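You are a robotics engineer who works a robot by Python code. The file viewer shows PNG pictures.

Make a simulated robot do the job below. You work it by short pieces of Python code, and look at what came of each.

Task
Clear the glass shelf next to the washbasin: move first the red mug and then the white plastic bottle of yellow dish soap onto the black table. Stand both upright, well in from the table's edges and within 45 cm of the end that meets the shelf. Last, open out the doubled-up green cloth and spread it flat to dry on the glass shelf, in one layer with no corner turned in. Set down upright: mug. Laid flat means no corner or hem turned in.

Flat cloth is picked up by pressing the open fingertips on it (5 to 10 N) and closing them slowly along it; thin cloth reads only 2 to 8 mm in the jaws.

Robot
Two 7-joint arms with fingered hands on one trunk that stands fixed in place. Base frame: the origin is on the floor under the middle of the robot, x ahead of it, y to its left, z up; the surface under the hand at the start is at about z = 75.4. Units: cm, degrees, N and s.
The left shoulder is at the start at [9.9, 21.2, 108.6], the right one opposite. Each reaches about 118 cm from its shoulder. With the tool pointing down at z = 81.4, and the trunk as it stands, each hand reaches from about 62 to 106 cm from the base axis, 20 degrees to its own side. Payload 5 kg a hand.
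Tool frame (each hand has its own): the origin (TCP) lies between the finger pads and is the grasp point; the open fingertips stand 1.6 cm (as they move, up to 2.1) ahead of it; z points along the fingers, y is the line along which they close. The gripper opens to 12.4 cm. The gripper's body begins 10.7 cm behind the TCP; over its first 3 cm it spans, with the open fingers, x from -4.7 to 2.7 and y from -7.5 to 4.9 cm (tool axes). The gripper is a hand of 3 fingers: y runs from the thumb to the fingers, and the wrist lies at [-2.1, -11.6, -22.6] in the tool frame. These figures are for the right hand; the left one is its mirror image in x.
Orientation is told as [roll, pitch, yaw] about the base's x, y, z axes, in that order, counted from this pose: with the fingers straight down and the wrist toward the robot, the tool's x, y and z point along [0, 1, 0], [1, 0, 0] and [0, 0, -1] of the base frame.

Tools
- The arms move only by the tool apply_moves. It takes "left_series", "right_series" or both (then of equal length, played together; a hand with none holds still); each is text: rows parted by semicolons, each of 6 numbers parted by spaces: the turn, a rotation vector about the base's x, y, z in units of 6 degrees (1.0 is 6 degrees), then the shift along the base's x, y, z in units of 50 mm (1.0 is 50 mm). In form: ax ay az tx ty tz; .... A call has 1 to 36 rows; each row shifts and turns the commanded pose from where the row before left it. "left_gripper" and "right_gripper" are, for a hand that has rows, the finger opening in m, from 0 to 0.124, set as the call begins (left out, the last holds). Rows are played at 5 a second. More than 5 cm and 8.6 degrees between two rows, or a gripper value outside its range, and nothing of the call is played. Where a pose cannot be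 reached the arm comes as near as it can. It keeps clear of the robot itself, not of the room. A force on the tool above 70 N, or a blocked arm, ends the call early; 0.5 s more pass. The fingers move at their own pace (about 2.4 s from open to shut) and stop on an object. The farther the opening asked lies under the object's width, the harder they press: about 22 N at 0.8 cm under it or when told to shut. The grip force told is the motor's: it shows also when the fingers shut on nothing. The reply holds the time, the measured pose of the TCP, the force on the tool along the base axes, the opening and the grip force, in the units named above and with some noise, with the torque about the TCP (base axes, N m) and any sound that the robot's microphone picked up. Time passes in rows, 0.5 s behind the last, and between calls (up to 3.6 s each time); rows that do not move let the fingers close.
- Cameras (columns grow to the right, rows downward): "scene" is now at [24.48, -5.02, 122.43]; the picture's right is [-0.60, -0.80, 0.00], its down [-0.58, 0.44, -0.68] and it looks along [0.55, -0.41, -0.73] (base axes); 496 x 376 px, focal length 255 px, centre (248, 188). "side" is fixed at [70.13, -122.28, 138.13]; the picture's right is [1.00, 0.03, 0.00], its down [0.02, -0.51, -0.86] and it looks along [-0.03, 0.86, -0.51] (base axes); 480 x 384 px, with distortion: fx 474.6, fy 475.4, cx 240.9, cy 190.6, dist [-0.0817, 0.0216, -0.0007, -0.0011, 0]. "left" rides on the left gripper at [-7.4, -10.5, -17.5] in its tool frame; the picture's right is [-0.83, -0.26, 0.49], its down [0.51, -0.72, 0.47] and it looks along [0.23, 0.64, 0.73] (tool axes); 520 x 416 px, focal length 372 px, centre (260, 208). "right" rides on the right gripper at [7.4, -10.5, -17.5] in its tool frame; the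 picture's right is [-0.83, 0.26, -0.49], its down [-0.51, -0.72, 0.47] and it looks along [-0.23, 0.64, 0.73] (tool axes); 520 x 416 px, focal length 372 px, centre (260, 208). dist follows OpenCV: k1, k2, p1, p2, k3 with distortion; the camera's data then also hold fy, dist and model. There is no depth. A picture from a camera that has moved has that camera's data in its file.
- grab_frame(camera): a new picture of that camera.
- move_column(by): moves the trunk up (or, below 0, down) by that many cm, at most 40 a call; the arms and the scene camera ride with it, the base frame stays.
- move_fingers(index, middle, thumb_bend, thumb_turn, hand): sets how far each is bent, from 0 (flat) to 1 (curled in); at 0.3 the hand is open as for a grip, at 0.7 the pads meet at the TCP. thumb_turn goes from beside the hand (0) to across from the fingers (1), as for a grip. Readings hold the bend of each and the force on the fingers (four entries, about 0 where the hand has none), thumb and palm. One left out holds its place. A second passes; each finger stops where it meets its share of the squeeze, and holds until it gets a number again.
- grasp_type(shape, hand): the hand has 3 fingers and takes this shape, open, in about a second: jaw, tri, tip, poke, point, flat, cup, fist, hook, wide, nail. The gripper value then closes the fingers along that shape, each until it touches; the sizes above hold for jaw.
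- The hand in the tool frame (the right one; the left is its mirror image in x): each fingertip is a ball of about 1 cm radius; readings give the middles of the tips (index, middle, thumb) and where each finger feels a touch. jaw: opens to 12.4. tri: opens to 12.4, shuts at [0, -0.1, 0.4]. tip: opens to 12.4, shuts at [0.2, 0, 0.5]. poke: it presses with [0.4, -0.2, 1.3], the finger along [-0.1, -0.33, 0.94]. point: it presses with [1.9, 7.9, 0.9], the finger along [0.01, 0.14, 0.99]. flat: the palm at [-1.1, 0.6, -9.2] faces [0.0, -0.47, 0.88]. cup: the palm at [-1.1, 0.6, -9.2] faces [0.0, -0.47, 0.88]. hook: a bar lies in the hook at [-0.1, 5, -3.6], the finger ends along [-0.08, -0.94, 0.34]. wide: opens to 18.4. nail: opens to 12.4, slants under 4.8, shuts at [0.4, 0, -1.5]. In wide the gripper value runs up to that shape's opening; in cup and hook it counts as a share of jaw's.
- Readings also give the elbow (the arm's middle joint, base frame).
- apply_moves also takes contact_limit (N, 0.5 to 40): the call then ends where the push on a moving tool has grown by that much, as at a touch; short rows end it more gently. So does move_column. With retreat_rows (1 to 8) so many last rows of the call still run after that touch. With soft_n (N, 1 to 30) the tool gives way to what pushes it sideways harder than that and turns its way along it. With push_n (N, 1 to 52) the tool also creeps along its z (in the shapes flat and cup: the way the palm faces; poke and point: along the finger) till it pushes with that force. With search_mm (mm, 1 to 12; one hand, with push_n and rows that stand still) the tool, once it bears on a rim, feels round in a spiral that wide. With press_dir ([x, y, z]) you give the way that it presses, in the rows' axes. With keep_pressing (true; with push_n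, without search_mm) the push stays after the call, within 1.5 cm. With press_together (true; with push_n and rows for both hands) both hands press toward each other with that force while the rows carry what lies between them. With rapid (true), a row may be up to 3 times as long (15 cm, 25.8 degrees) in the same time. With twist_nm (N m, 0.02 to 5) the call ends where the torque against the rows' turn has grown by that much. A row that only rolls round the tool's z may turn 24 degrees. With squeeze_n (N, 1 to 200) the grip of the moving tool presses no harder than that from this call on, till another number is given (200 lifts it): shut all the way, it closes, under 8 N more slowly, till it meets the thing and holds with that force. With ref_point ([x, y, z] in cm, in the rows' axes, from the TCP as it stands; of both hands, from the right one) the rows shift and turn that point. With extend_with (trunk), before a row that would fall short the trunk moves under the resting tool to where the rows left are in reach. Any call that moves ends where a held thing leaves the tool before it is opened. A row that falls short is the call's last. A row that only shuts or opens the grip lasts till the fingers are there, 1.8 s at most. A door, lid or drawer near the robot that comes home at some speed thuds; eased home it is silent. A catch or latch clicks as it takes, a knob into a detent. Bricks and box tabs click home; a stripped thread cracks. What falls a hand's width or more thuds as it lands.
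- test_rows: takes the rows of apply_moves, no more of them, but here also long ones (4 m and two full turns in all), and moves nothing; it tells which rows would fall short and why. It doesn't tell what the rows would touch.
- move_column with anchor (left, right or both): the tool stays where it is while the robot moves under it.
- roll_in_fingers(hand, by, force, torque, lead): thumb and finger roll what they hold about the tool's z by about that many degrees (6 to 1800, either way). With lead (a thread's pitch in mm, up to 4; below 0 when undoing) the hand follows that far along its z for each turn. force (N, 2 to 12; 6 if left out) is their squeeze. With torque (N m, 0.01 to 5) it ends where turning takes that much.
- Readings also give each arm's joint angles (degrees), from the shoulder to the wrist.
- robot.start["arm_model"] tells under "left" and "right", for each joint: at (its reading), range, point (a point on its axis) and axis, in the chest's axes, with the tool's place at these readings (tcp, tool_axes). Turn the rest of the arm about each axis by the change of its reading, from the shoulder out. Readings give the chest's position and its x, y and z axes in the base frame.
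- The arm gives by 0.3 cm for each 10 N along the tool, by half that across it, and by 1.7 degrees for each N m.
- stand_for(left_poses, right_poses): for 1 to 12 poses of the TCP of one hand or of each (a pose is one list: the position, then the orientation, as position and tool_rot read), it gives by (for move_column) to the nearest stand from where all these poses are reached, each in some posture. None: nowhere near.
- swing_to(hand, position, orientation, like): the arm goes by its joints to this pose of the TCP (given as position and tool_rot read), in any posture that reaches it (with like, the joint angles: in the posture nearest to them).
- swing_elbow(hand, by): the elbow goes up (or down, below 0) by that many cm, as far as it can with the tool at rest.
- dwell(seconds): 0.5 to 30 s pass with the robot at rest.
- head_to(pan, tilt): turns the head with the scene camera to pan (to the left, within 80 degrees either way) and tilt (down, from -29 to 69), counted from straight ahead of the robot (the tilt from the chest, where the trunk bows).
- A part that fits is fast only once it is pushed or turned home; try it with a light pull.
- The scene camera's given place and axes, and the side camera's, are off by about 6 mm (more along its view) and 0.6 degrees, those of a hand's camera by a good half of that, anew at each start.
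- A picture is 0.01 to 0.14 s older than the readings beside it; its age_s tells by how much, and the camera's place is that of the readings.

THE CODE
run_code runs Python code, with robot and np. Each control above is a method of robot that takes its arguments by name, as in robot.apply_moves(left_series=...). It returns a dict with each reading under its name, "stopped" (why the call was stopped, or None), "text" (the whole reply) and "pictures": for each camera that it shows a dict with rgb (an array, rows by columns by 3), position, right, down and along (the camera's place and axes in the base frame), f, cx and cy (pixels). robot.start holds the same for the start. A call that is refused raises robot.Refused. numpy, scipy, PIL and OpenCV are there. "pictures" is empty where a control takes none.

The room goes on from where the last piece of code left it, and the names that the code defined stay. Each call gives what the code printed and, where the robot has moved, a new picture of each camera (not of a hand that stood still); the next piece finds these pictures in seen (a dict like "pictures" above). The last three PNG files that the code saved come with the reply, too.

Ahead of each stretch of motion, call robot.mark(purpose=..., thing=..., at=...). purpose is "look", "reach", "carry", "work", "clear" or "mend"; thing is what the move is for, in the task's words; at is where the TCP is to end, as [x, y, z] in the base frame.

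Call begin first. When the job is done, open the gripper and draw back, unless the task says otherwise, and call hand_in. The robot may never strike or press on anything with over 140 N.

Request:
begin()

```text
The code runs in /workdir/runs/start0.
t: 0.0
left_position: [70.51, -1.3, 99.3]
left_tool_rot: [0.0, 0.0, 0.0]
left_force: [0.2, -0.2, 0.3]
left_torque: [0.0, -0.03, 0.01]
left_grip_width: 12.35
left_finger_force: 0.1
left_shape: jaw
left_bend: [0.3, 0.3, 0.3, 0.97]
left_finger forces: [0.0, 0.0, 0.0, 0.0, 0.1, 0.1]
left_fingertips: [[-0.92, 7.08, 0.37], [1.61, 7.24, 0.53], [-0.02, -7.2, 0.17]]
left_joint angles: [108.6, 23.0, -52.3, 116.3, 46.2, -115.2, 65.8]
left_elbow: [53.56, 37.25, 97.1]
right_position: [56.55, -61.06, 98.96]
right_tool_rot: [0.0, 0.1, 0.1]
right_force: [-0.5, -0.7, 0.3]
right_torque: [0.02, 0.01, -0.03]
right_grip_width: 12.35
right_finger_force: 0.1
right_shape: jaw
right_bend: [0.3, 0.3, 0.3, 0.97]
right_finger forces: [0.0, 0.1, 0.0, 0.0, 0.0, 0.0]
right_fingertips: [[0.94, 7.08, 0.36], [-1.58, 7.24, 0.55], [-0.03, -7.18, 0.1]]
right_joint angles: [15.7, 73.2, 51.4, 114.0, 78.9, -87.1, 10.5]
right_elbow: [8.3, -67.87, 97.35]
trunk travel left (down, up): [-27.5, 28.8]
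chest position: [8.24, -0.02, 109.87]
chest axes: [[0.8074, -0.0002, -0.59], [0.0002, 1.0, 0.0], [0.59, -0.0001, 0.8074]]
head pan, tilt: [-36.8, 46.9]
at 0 s; pictures: scene, right, left, side
```

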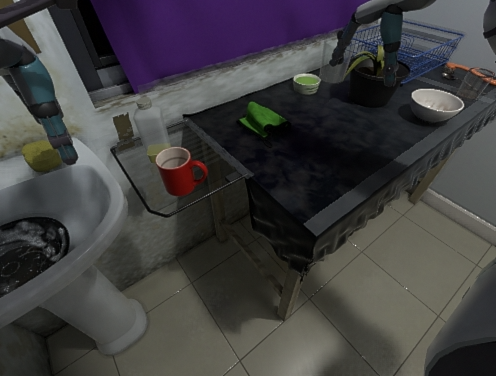

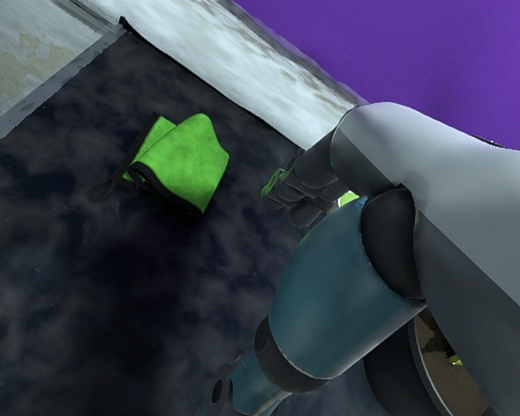

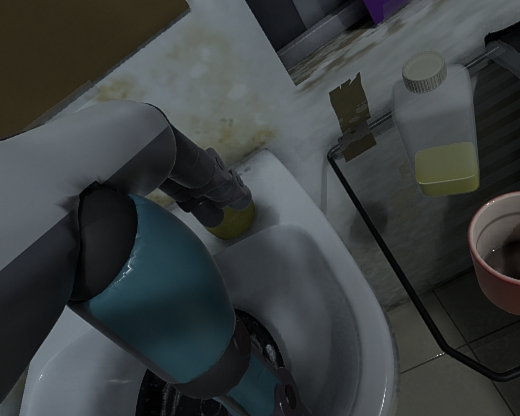

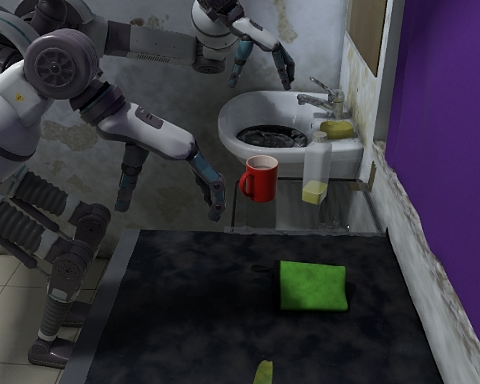

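```python
import numpy as np, cv2
from PIL import Image
s=robot.start
print(s.keys())
for k,p in s['pictures'].items():
    print(k,{a:(b if a!='rgb' else b.shape) for a,b in p.items()})
print(s['arm_model'])
def up(p,name,box=None,k=3,gain=1.0):
    im=p['rgb'] if isinstance(p,dict) else p
    if box: im=im[box[1]:box[3],box[0]:box[2]]
    im=(255*(im/255.)**(1/gain)).astype(np.uint8)
    im=cv2.resize(im,None,fx=k,fy=k,interpolation=cv2.INTER_CUBIC)
    Image.fromarray(im).save(name)
P0=s['pictures']
up(P0['scene'],'a.png',k=3,gain=1.5)
up(P0['side'],'b.png',k=3,gain=1.5)
up(P0['left'],'c.png',k=2.5,gain=1.6)
```

```text
dict_keys(['stopped', 'text', 't', 'left_position', 'left_tool_rot', 'left_force', 'left_torque', 'left_grip_width', 'left_finger_force', 'left_shape', 'left_bend', 'left_finger forces', 'left_fingertips', 'left_joint angles', 'left_elbow', 'right_position', 'right_tool_rot', 'right_force', 'right_torque', 'right_grip_width', 'right_finger_force', 'right_shape', 'right_bend', 'right_finger forces', 'right_fingertips', 'right_joint angles', 'right_elbow', 'trunk travel left (down, up)', 'chest position', 'chest axes', 'head pan, tilt', 'pictures', 'arm_model'])
scene {'position': array([ 24.48,  -5.02, 122.43]), 'right': array([-0.5991, -0.8006,  0.    ]), 'down': array([-0.5849,  0.4377, -0.6829]), 'along': array([ 0.5468, -0.4092, -0.7305]), 'f': 255.3, 'cx': 248.0, 'cy': 188.0, 'age_s': 0.049, 'rgb': (376, 496, 3)}
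right {'position': array([ 46.1 , -53.7 , 116.48]), 'right': array([ 0.262 , -0.8306,  0.4915]), 'down': array([-0.7214, -0.5069, -0.4719]), 'along': array([ 0.641 , -0.2309, -0.732 ]), 'f': 372.1, 'cx': 260.0, 'cy': 208.0, 'age_s': 0.022, 'rgb': (416, 520, 3)}
left {'position': array([ 60.04,  -8.57, 116.99]), 'right': array([-0.262 , -0.8298, -0.4927]), 'down': array([-0.7222,  0.5073, -0.4702]), 'along': array([ 0.6401,  0.2326, -0.7322]), 'f': 372.1, 'cx': 260.0, 'cy': 208.0, 'age_s': 0.051, 'rgb': (416, 520, 3)}
side {'position': array([  70.13, -122.28,  138.13]), 'right': array([0.9995, 0.0331, 0.    ]), 'down': array([ 0.0169, -0.5105, -0.8597]), 'along': array([-0.0285,  0.8593, -0.5107]), 'f': 474.6, 'cx': 240.9, 'cy': 190.6, 'fy': 475.4, 'dist': array([-0.0817,  0.0216, -0.0007, -0.0011,  0.    ]), 'model': 'radial', 'age_s': 0.033, 'rgb': (384, 480, 3)}
{'left': {'at': [108.63, 22.98, -52.26, 116.3, 46.23, -115.17, 65.82], 'range': [[-66.0, 170.0], [-23.0, 147.0], [-147.0, 147.0], [2.0, 144.0], [-164.0, 164.0], [-115.0, 115.0], [-172.0, 172.0]], 'point': [[2.0, 12.79, 0.0], [2.0, 21.17, 0.0], [14.52, 26.78, 4.22], [44.08, 37.24, 16.51], [42.81, 25.67, 25.29], [33.82, 0.87, 39.64], [39.08, 0.87, 38.05]], 'axis': [[0.0, -1.0, 0.0], [-0.3194, 0.0, 0.9476], [-0.8724, -0.3904, -0.2941], [0.4791, -0.5635, -0.673], [0.2996, 0.8257, -0.478], [-0.2644, -0.4095, -0.8731], [-0.9571, 0.0001, 0.2898]], 'slides': [False, False, False, False, False, False, False], 'tcp': [56.47, -1.26, 28.26], 'tool_axes': [[0.0001, 1.0, 0.0], [0.8074, -0.0001, 0.5899], [0.5899, 0.0, -0.8074]]}, 'right': {'at': [15.66, 73.21, 51.4, 113.97, 78.89, -87.08, 10.51], 'range': [[-66.0, 170.0], [-23.0, 147.0], [-147.0, 147.0], [2.0, 144.0], [-164.0, 164.0], [-115.0, 115.0], [-172.0, 172.0]], 'point':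 [[2.0, -12.8, 0.0], [2.0, -21.17, 0.0], [3.12, -34.91, -3.99], [7.16, -67.79, -10.12], [12.7, -68.68, 3.34], [22.7, -63.19, 31.12], [27.96, -63.19, 29.53]], 'axis': [[0.0, -1.0, 0.0], [-0.9629, 0.0, -0.2699], [0.078, -0.9574, -0.2781], [-0.9137, -0.1802, 0.3642], [0.3328, 0.1826, 0.9252], [0.0528, -0.9831, 0.1751], [0.9573, -0.0001, -0.2892]], 'slides': [False, False, False, False, False, False, False], 'tcp': [45.36, -61.06, 19.76], 'tool_axes': [[0.0, 1.0, -0.0005], [0.8071, 0.0003, 0.5905], [0.5905, -0.0004, -0.807]]}}
at 0 s; pictures: a.png, b.png, c.png
```

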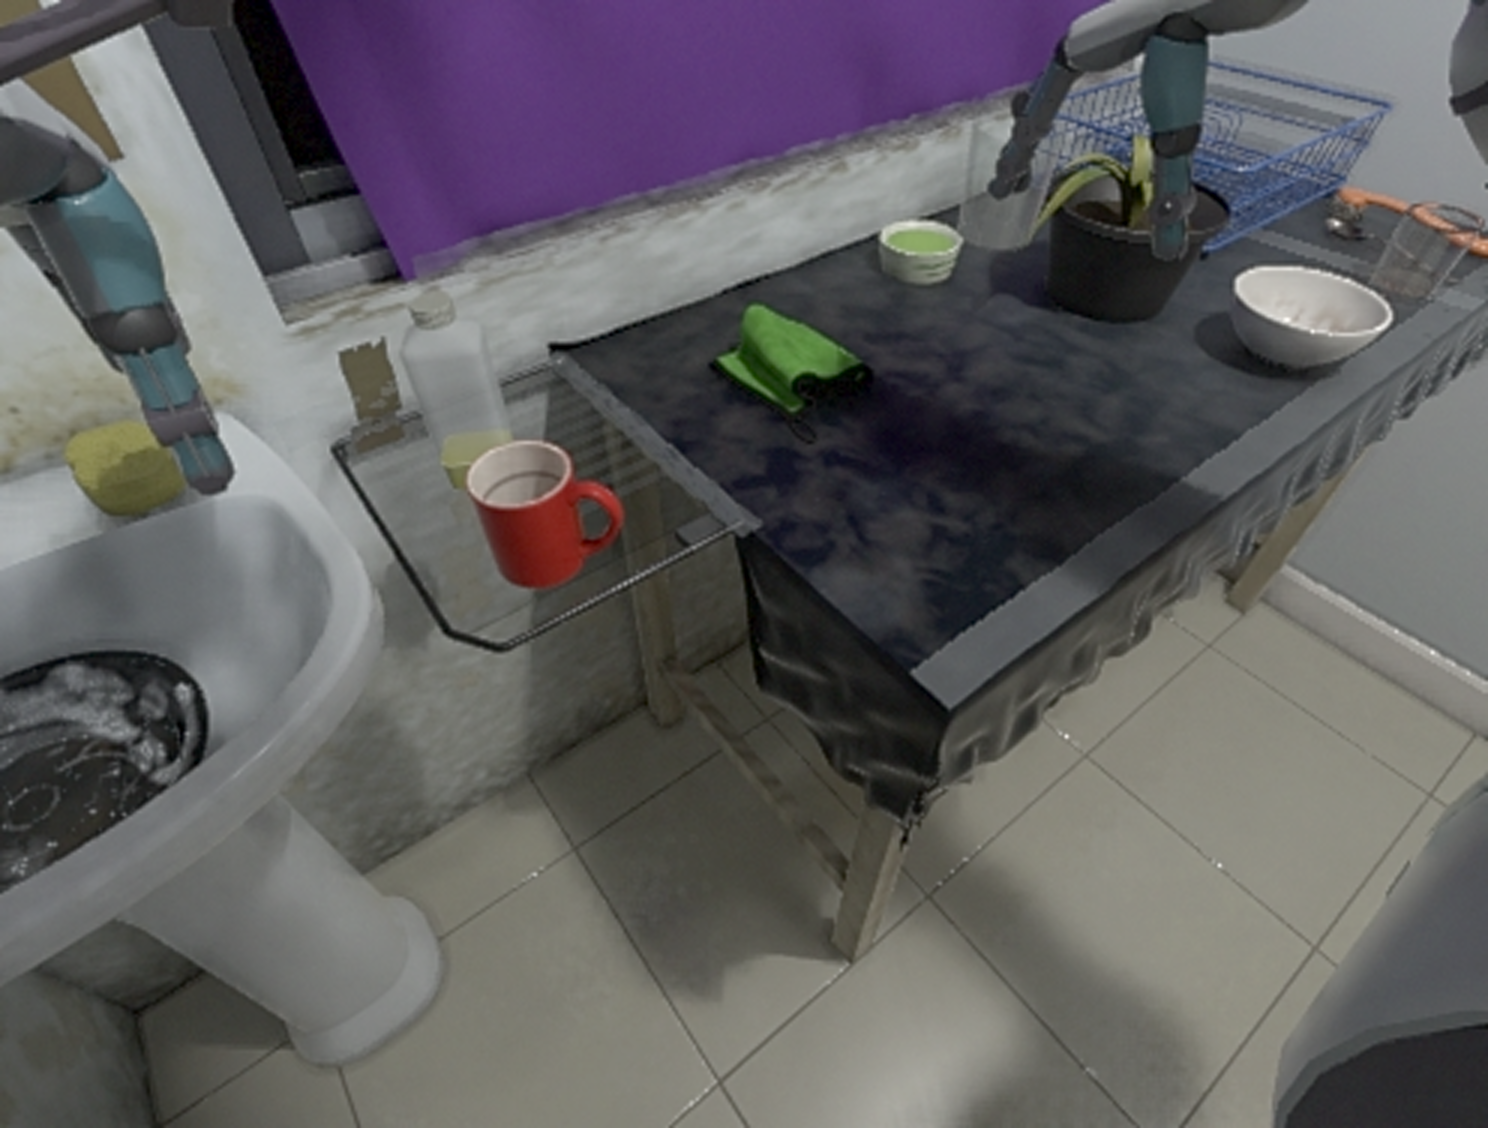

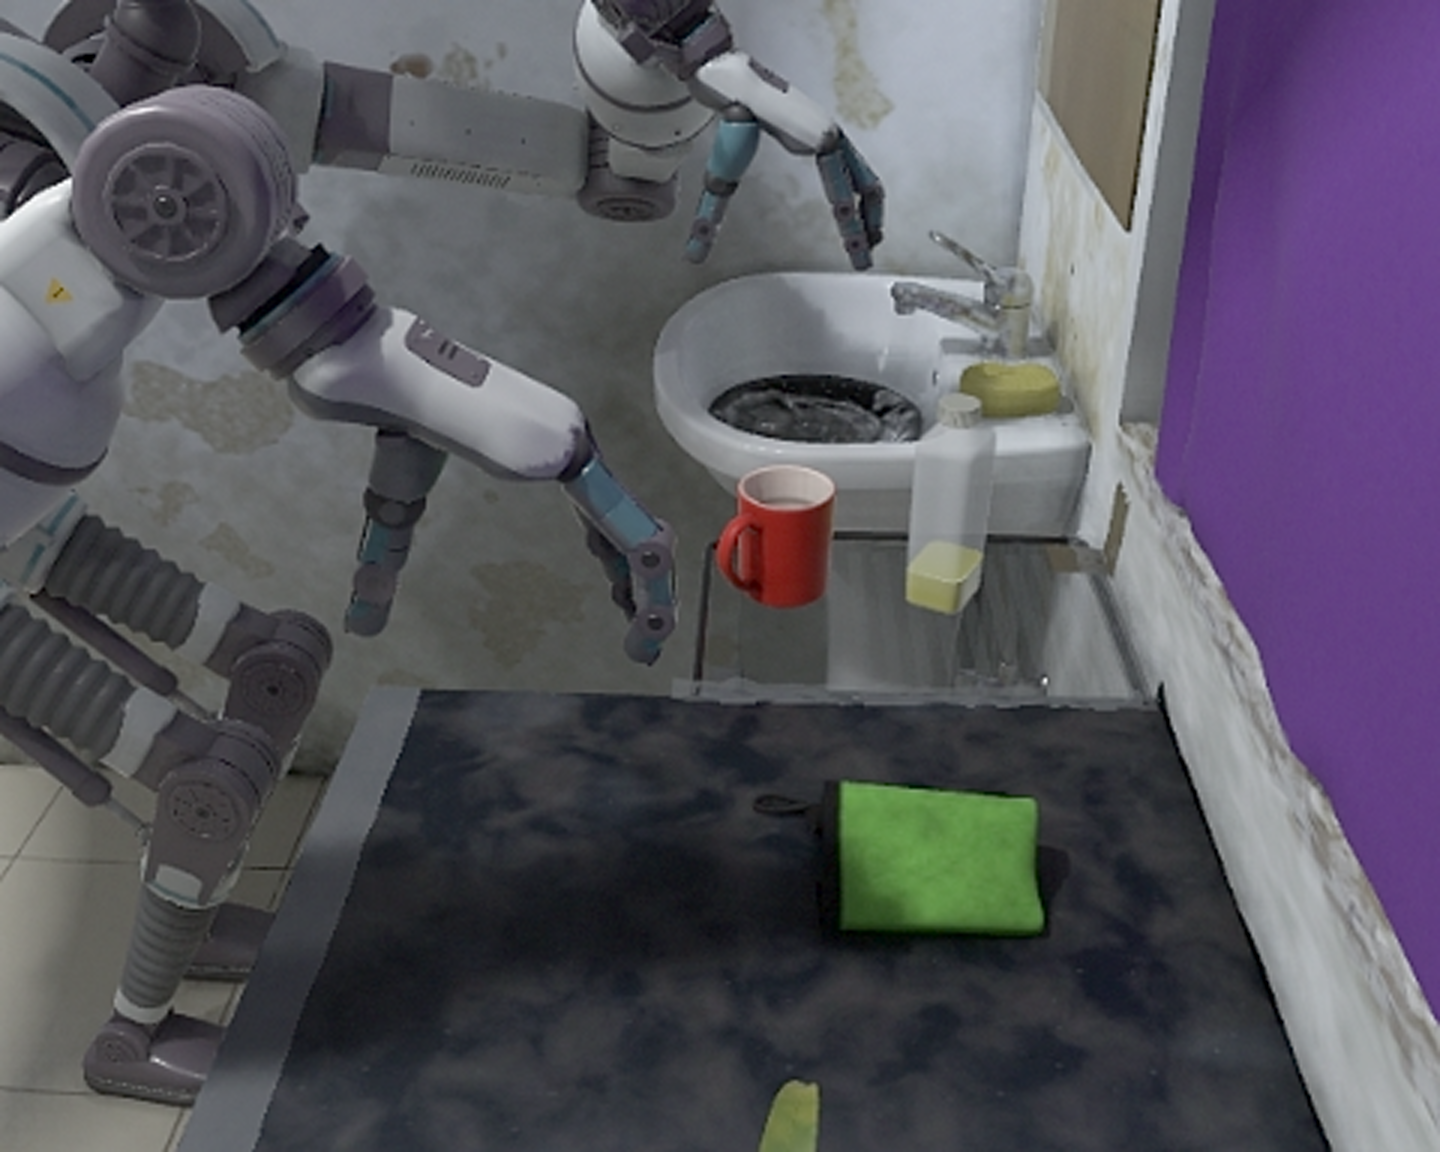

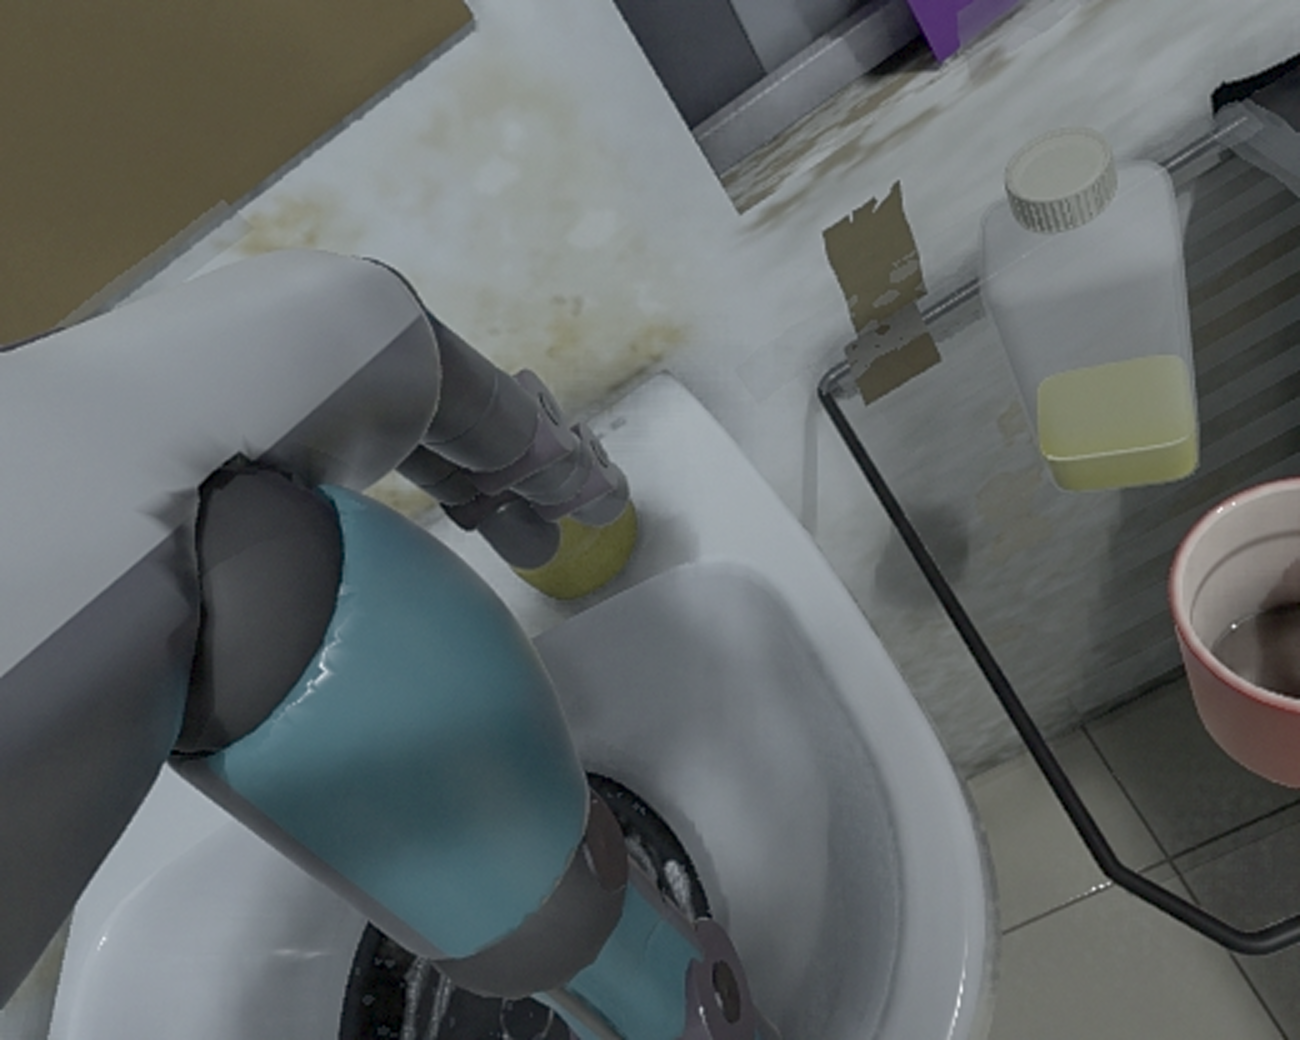

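```python
def avg(cam,n=8):
    ps=[robot.grab_frame(camera=cam) for i in range(n)]
    ps=[p['pictures'][cam] if 'pictures' in p else p for p in ps]
    q=dict(ps[-1]); q['rgb']=np.mean([p['rgb'].astype(float) for p in ps],0)
    return q
A0={c:avg(c) for c in ['scene','side','left','right']}
up(A0['right'],'a.png',box=(70,90,250,240),k=8,gain=1.8)
up(A0['scene'],'b.png',box=(225,90,305,160),k=14,gain=1.8)
up(A0['side'],'c.png',box=(240,245,370,325),k=10,gain=1.8)
```

```text
at 0 s; pictures: a.png, b.png, c.png
```

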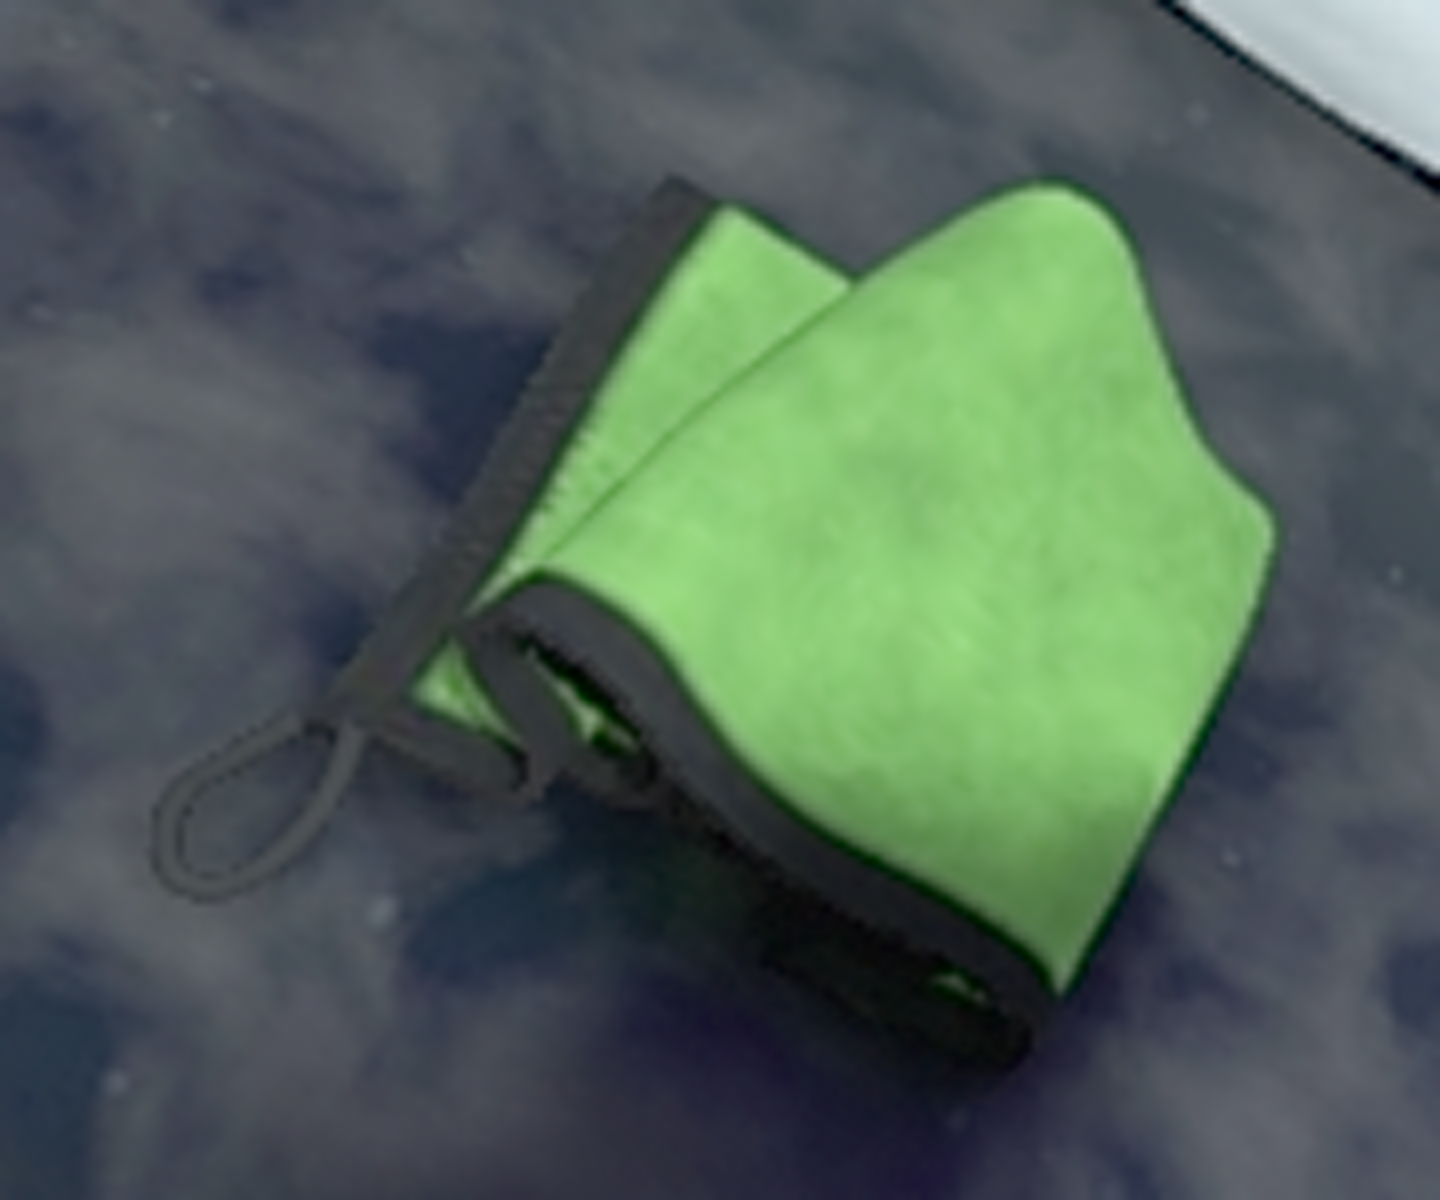

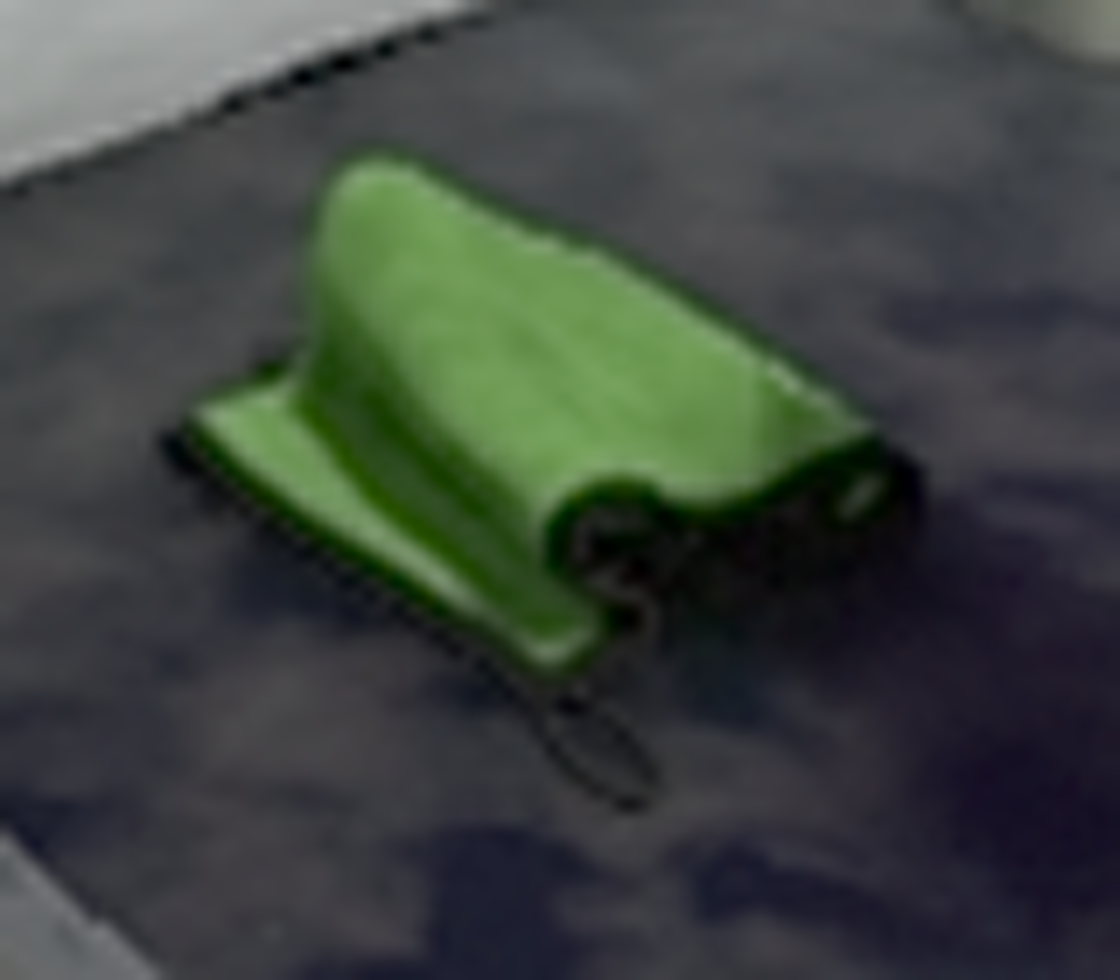

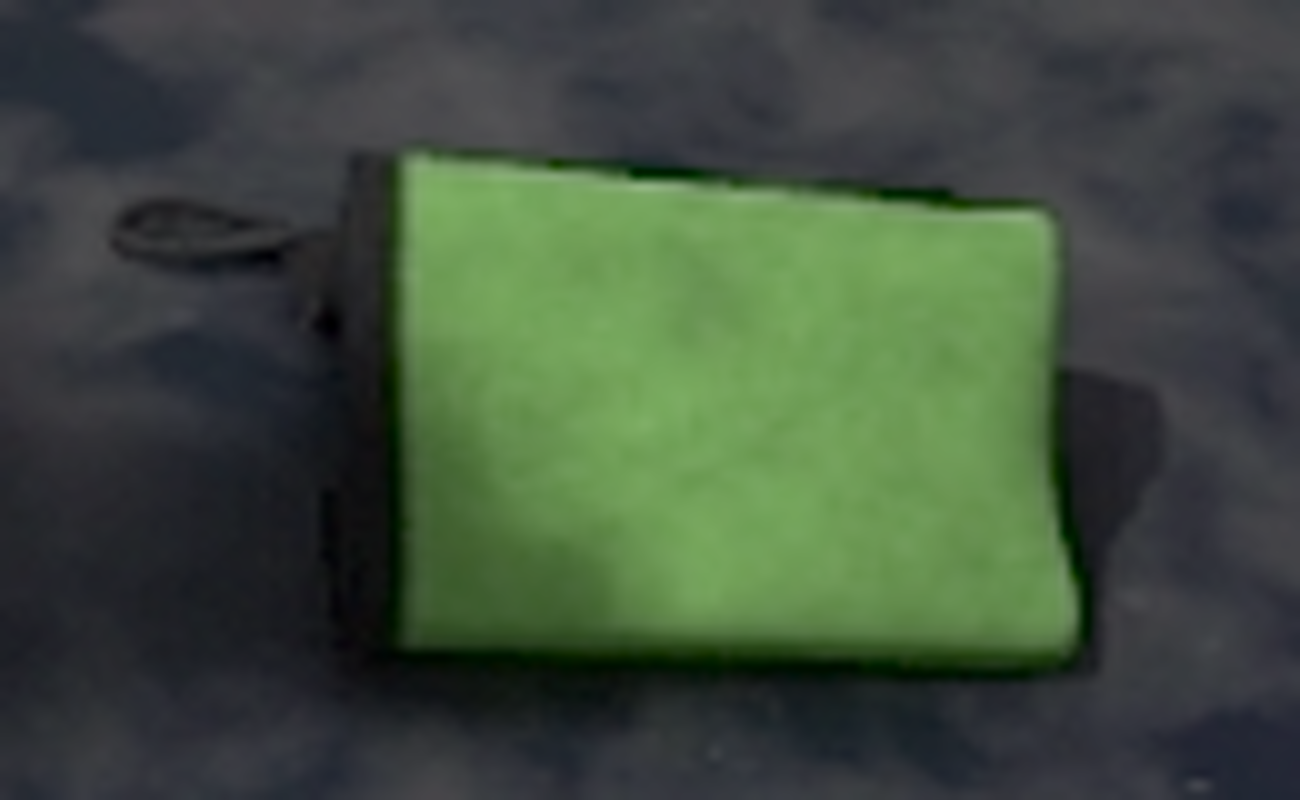

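```python
def ray(p,u,v):
    if 'dist' in p and p.get('dist') is not None:
        K=np.array([[p['f'],0,p['cx']],[0,p['fy'],p['cy']],[0,0,1]])
        x,y=cv2.undistortPoints(np.array([[[u,v]]],float),K,np.array(p['dist']))[0,0]
    else:
        x=(u-p['cx'])/p['f']; y=(v-p['cy'])/p['f']
    d=np.array(p['along'])+x*np.array(p['right'])+y*np.array(p['down'])
    return np.array(p['position'],float),d/np.linalg.norm(d)
def onz(p,u,v,z):
    o,d=ray(p,u,v); return o+d*(z-o[2])/d[2]
def tri(*obs):
    A=np.zeros((3,3));b=np.zeros(3);rs=[]
    for p,u,v in obs:
        o,d=ray(p,u,v);M=np.eye(3)-np.outer(d,d);A+=M;b+=M@o;rs.append((o,M))
    X=np.linalg.solve(A,b)
    return X.round(2),[round(float(np.linalg.norm(M@(X-o))),2) for o,M in rs]
def proj(p,X):
    X=np.atleast_2d(np.array(X,float))-p['position']
    z=X@p['along'];x=X@p['right']/z;y=X@p['down']/z
    if 'dist' in p and p.get('dist') is not None:
        k1,k2,p1,p2,k3=p['dist'];r2=x*x+y*y;f=1+k1*r2+k2*r2*r2+k3*r2**3
        x,y=x*f+2*p1*x*y+p2*(r2+2*x*x),y*f+p1*(r2+2*y*y)+2*p2*x*y
        return np.c_[p['f']*x+p['cx'],p['fy']*y+p['cy']]
    return np.c_[p['f']*x+p['cx'],p['f']*y+p['cy']]
sc,sd,lf,rt=A0['scene'],A0['side'],A0['left'],A0['right']
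def z(p,u,v,k,x0=0,y0=0): return (p,u/k+x0,v/k+y0)
print('cap top',tri(z(sc,431,298,3),z(sd,960,402,3),z(lf,1060,166,2.5)))
print('mug rim c',tri(z(sc,521,472,3),z(sd,786,486,3)))
print('shelf far-left',tri(z(sc,336,448,3),z(lf,826,388,2.5)))
print('shelf near-left1',tri(z(sc,447,632,3),z(lf,1112,870,2.5)))
print('shelf near-left2',tri(z(sc,500,648,3),z(lf,1258,942,2.5)))
print('table far corner',tri(z(sc,552,347,3),z(sd,1162,690,3),z(lf,1215,92,2.5),(rt,122,18)))
print('table near corner',tri(z(sc,948,708,3),z(sd,372,688,3)))
print('loop tip',tri(z(sc,640,805,14,225,90),z(sd,112,235,10,240,245),z(rt,180,885,8,70,90)))
print('cloth far-left corner',tri(z(sc,160,445,14,225,90),z(rt,672,178,8,70,90)))
print('cloth near-left corner',tri(z(sc,545,700,14,225,90),z(rt,325,712,8,70,90)))
print('ridge far',tri(z(sc,380,160,14,225,90),z(sd,1050,210,10,240,245),z(rt,1060,185,8,70,90)))
print('ridge near',tri(z(sc,620,480,14,225,90),z(sd,400,155,10,240,245),z(rt,540,570,8,70,90)))
print('fold near',tri(z(sc,880,440,14,225,90),z(sd,400,640,10,240,245),z(rt,1058,995,8,70,90)))
print('fold far',tri(z(sd,1075,640,10,240,245),z(rt,1275,530,8,70,90)))
up(A0['side'],'a.png',box=(215,110,400,245),k=8,gain=1.5)
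up(A0['scene'],'b.png',box=(100,85,265,225),k=8,gain=1.5)
up(A0['left'],'c.png',box=(320,30,520,330),k=4,gain=1.8)
```

```text
cap top (array([ 85.34, -19.09,  92.49]), [0.31, 0.16, 0.19])
mug rim c (array([ 71.61, -18.42,  84.31]), [0.41, 0.41])
shelf far-left (array([100.65,  -8.64,  72.46]), [0.29, 0.29])
shelf near-left1 (array([68.84, -8.41, 74.21]), [0.26, 0.26])
shelf near-left2 (array([ 64.8 , -11.32,  74.22]), [0.06, 0.06])
table far corner (array([100.49, -33.88,  75.91]), [0.73, 0.06, 0.38, 0.44])
table near corner (array([ 40.07, -34.67,  75.11]), [0.33, 0.33])
loop tip (array([ 69.63, -47.04,  74.87]), [0.28, 0.12, 0.16])
cloth far-left corner (array([ 86.58, -46.4 ,  75.54]), [0.38, 0.38])
cloth near-left corner (array([ 73.03, -47.26,  75.52]), [0.21, 0.21])
ridge far (array([ 86.98, -52.72,  80.56]), [0.67, 0.46, 0.42])
ridge near (array([ 74.75, -49.61,  79.29]), [0.87, 0.6, 0.65])
fold near (array([ 75.22, -59.32,  76.03]), [0.11, 0.14, 0.13])
fold far (array([ 87.5 , -59.  ,  75.82]), [0.0, 0.0])
at 0 s; pictures: a.png, b.png, c.png
```

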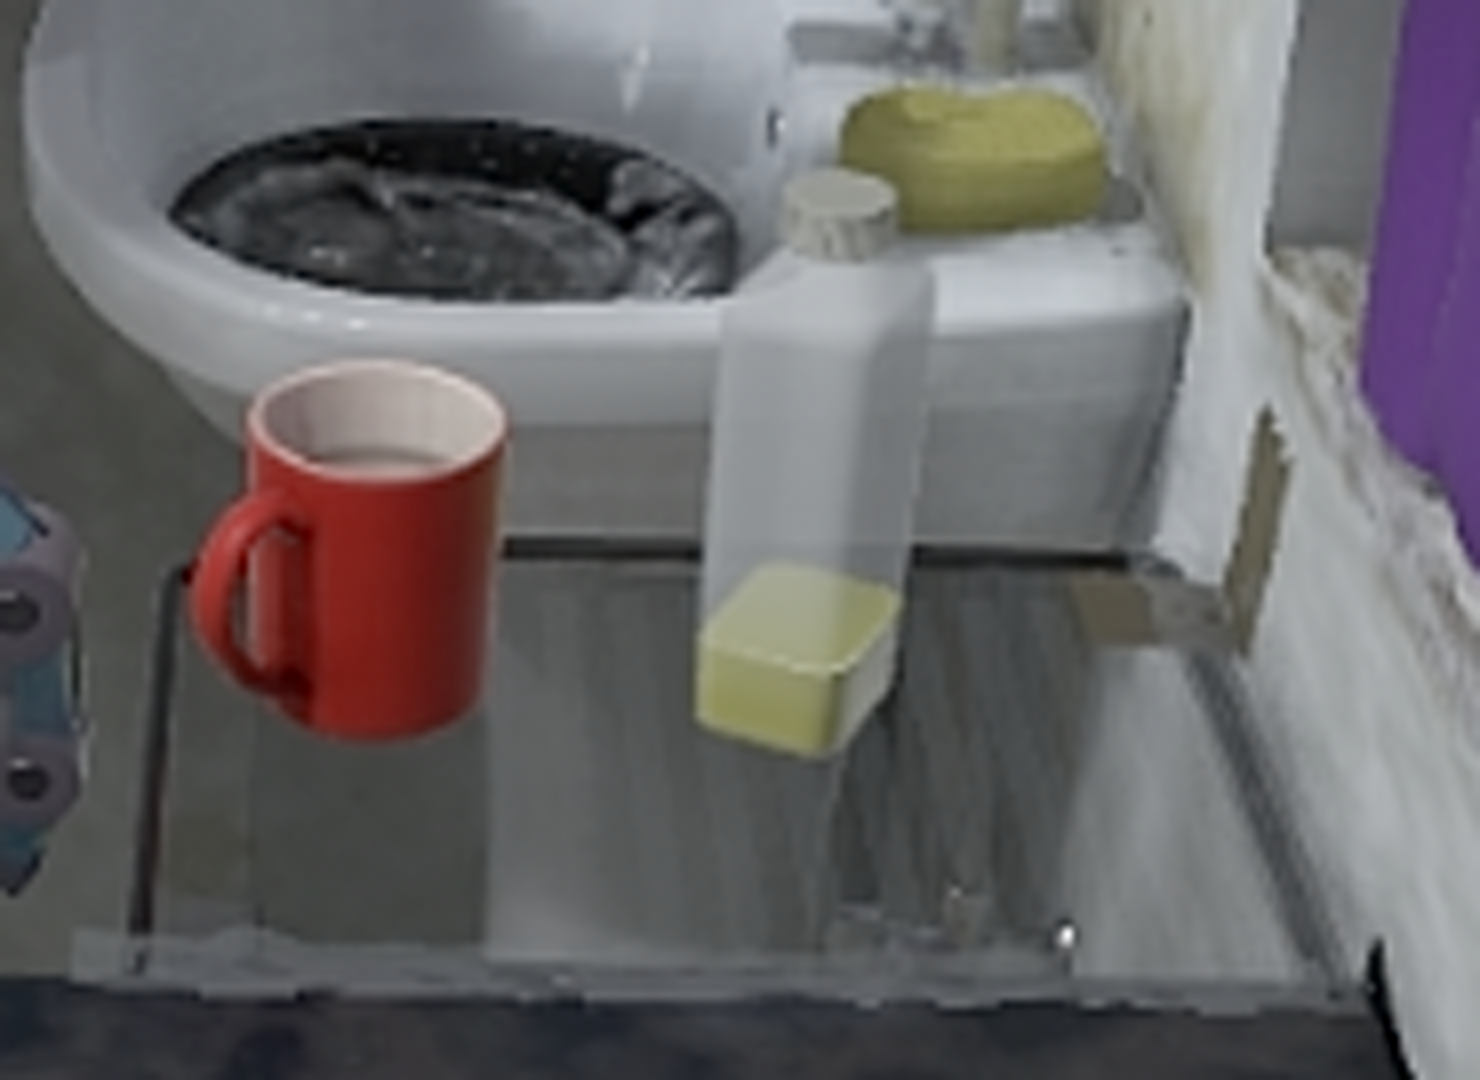

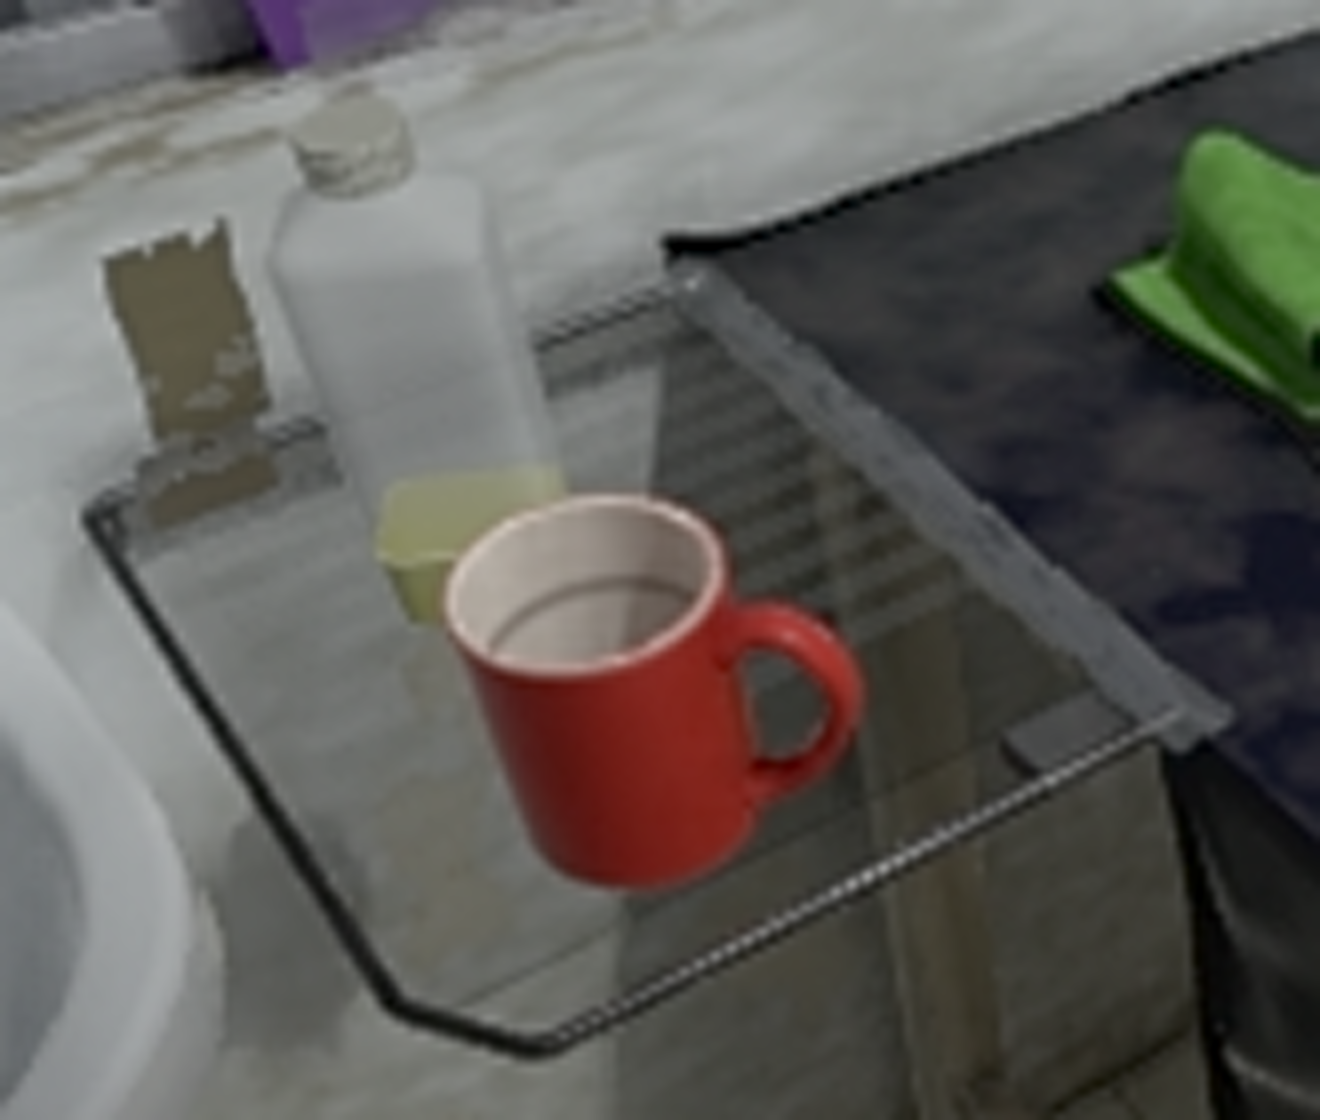

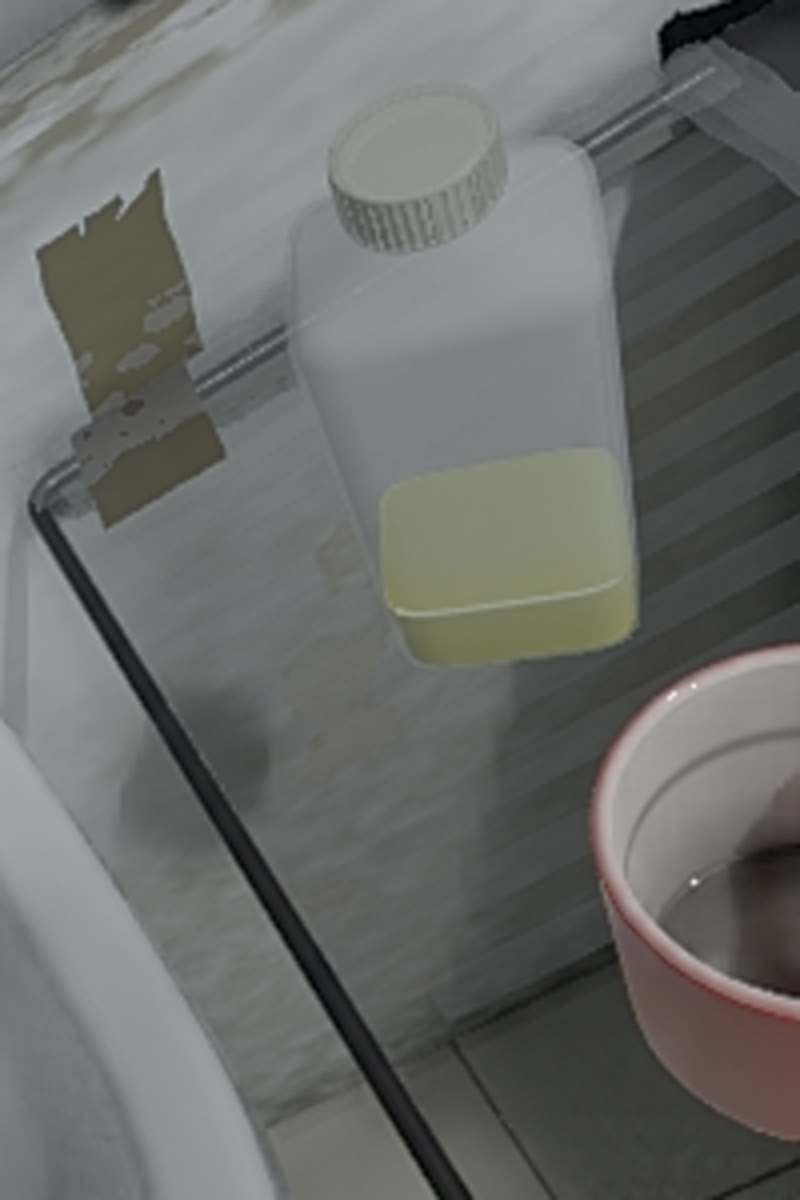

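```python
def ortho(p,z0,xr=(35,105),yr=(-105,0),k=10,gain=1.6,grid=10):
    xs=np.arange(xr[1],xr[0],-1/k); ys=np.arange(yr[1],yr[0],-1/k)
    X,Y=np.meshgrid(xs,ys,indexing='ij')
    P=np.c_[X.ravel(),Y.ravel(),np.full(X.size,z0)]
    uv=proj(p,P).reshape(X.shape+(2,)).astype(np.float32)
    dep=((P-p['position'])@p['along']).reshape(X.shape)
    uv[dep<1]=-10
    im=cv2.remap(p['rgb'].astype(np.float32),uv[...,0],uv[...,1],cv2.INTER_CUBIC)
    im=(255*(np.clip(im,0,255)/255.)**(1/gain)).astype(np.uint8)
    if grid:
        ov=im.copy()
        for x in range(int(np.ceil(xr[0]/grid)*grid),int(xr[1])+1,grid):
            r=int(round((xr[1]-x)*k)); cv2.line(ov,(0,r),(im.shape[1],r),(255,255,0),1); cv2.putText(im,str(x),(2,r-2),0,0.45,(255,255,0),1);cv2.putText(ov,str(x),(2,r-2),0,0.45,(255,255,0),1)
        for y in range(int(np.ceil(yr[0]/grid)*grid),int(yr[1])+1,grid):
            c=int(round((yr[1]-y)*k)); cv2.line(ov,(c,0),(c,im.shape[0]),(255,255,0),1); cv2.putText(im,str(y),(c+2,12),0,0.45,(255,255,0),1);cv2.putText(ov,str(y),(c+2,12),0,0.45,(255,255,0),1)
        im=cv2.addWeighted(im,0.7,ov,0.3,0)
    return im
def sv(im,n): Image.fromarray(im).save(n)
sv(ortho(sc,75.4,yr=(-115,5),k=12),'a.png');sv(ortho(sd,75.4,yr=(-115,5),k=12),'b.png');
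sv(np.hstack([ortho(lf,75.4,yr=(-35,5),k=12),ortho(rt,75.4,yr=(-115,-35),k=12)]),'c.png')
```

```text
at 0 s; pictures: a.png, b.png, c.png
```

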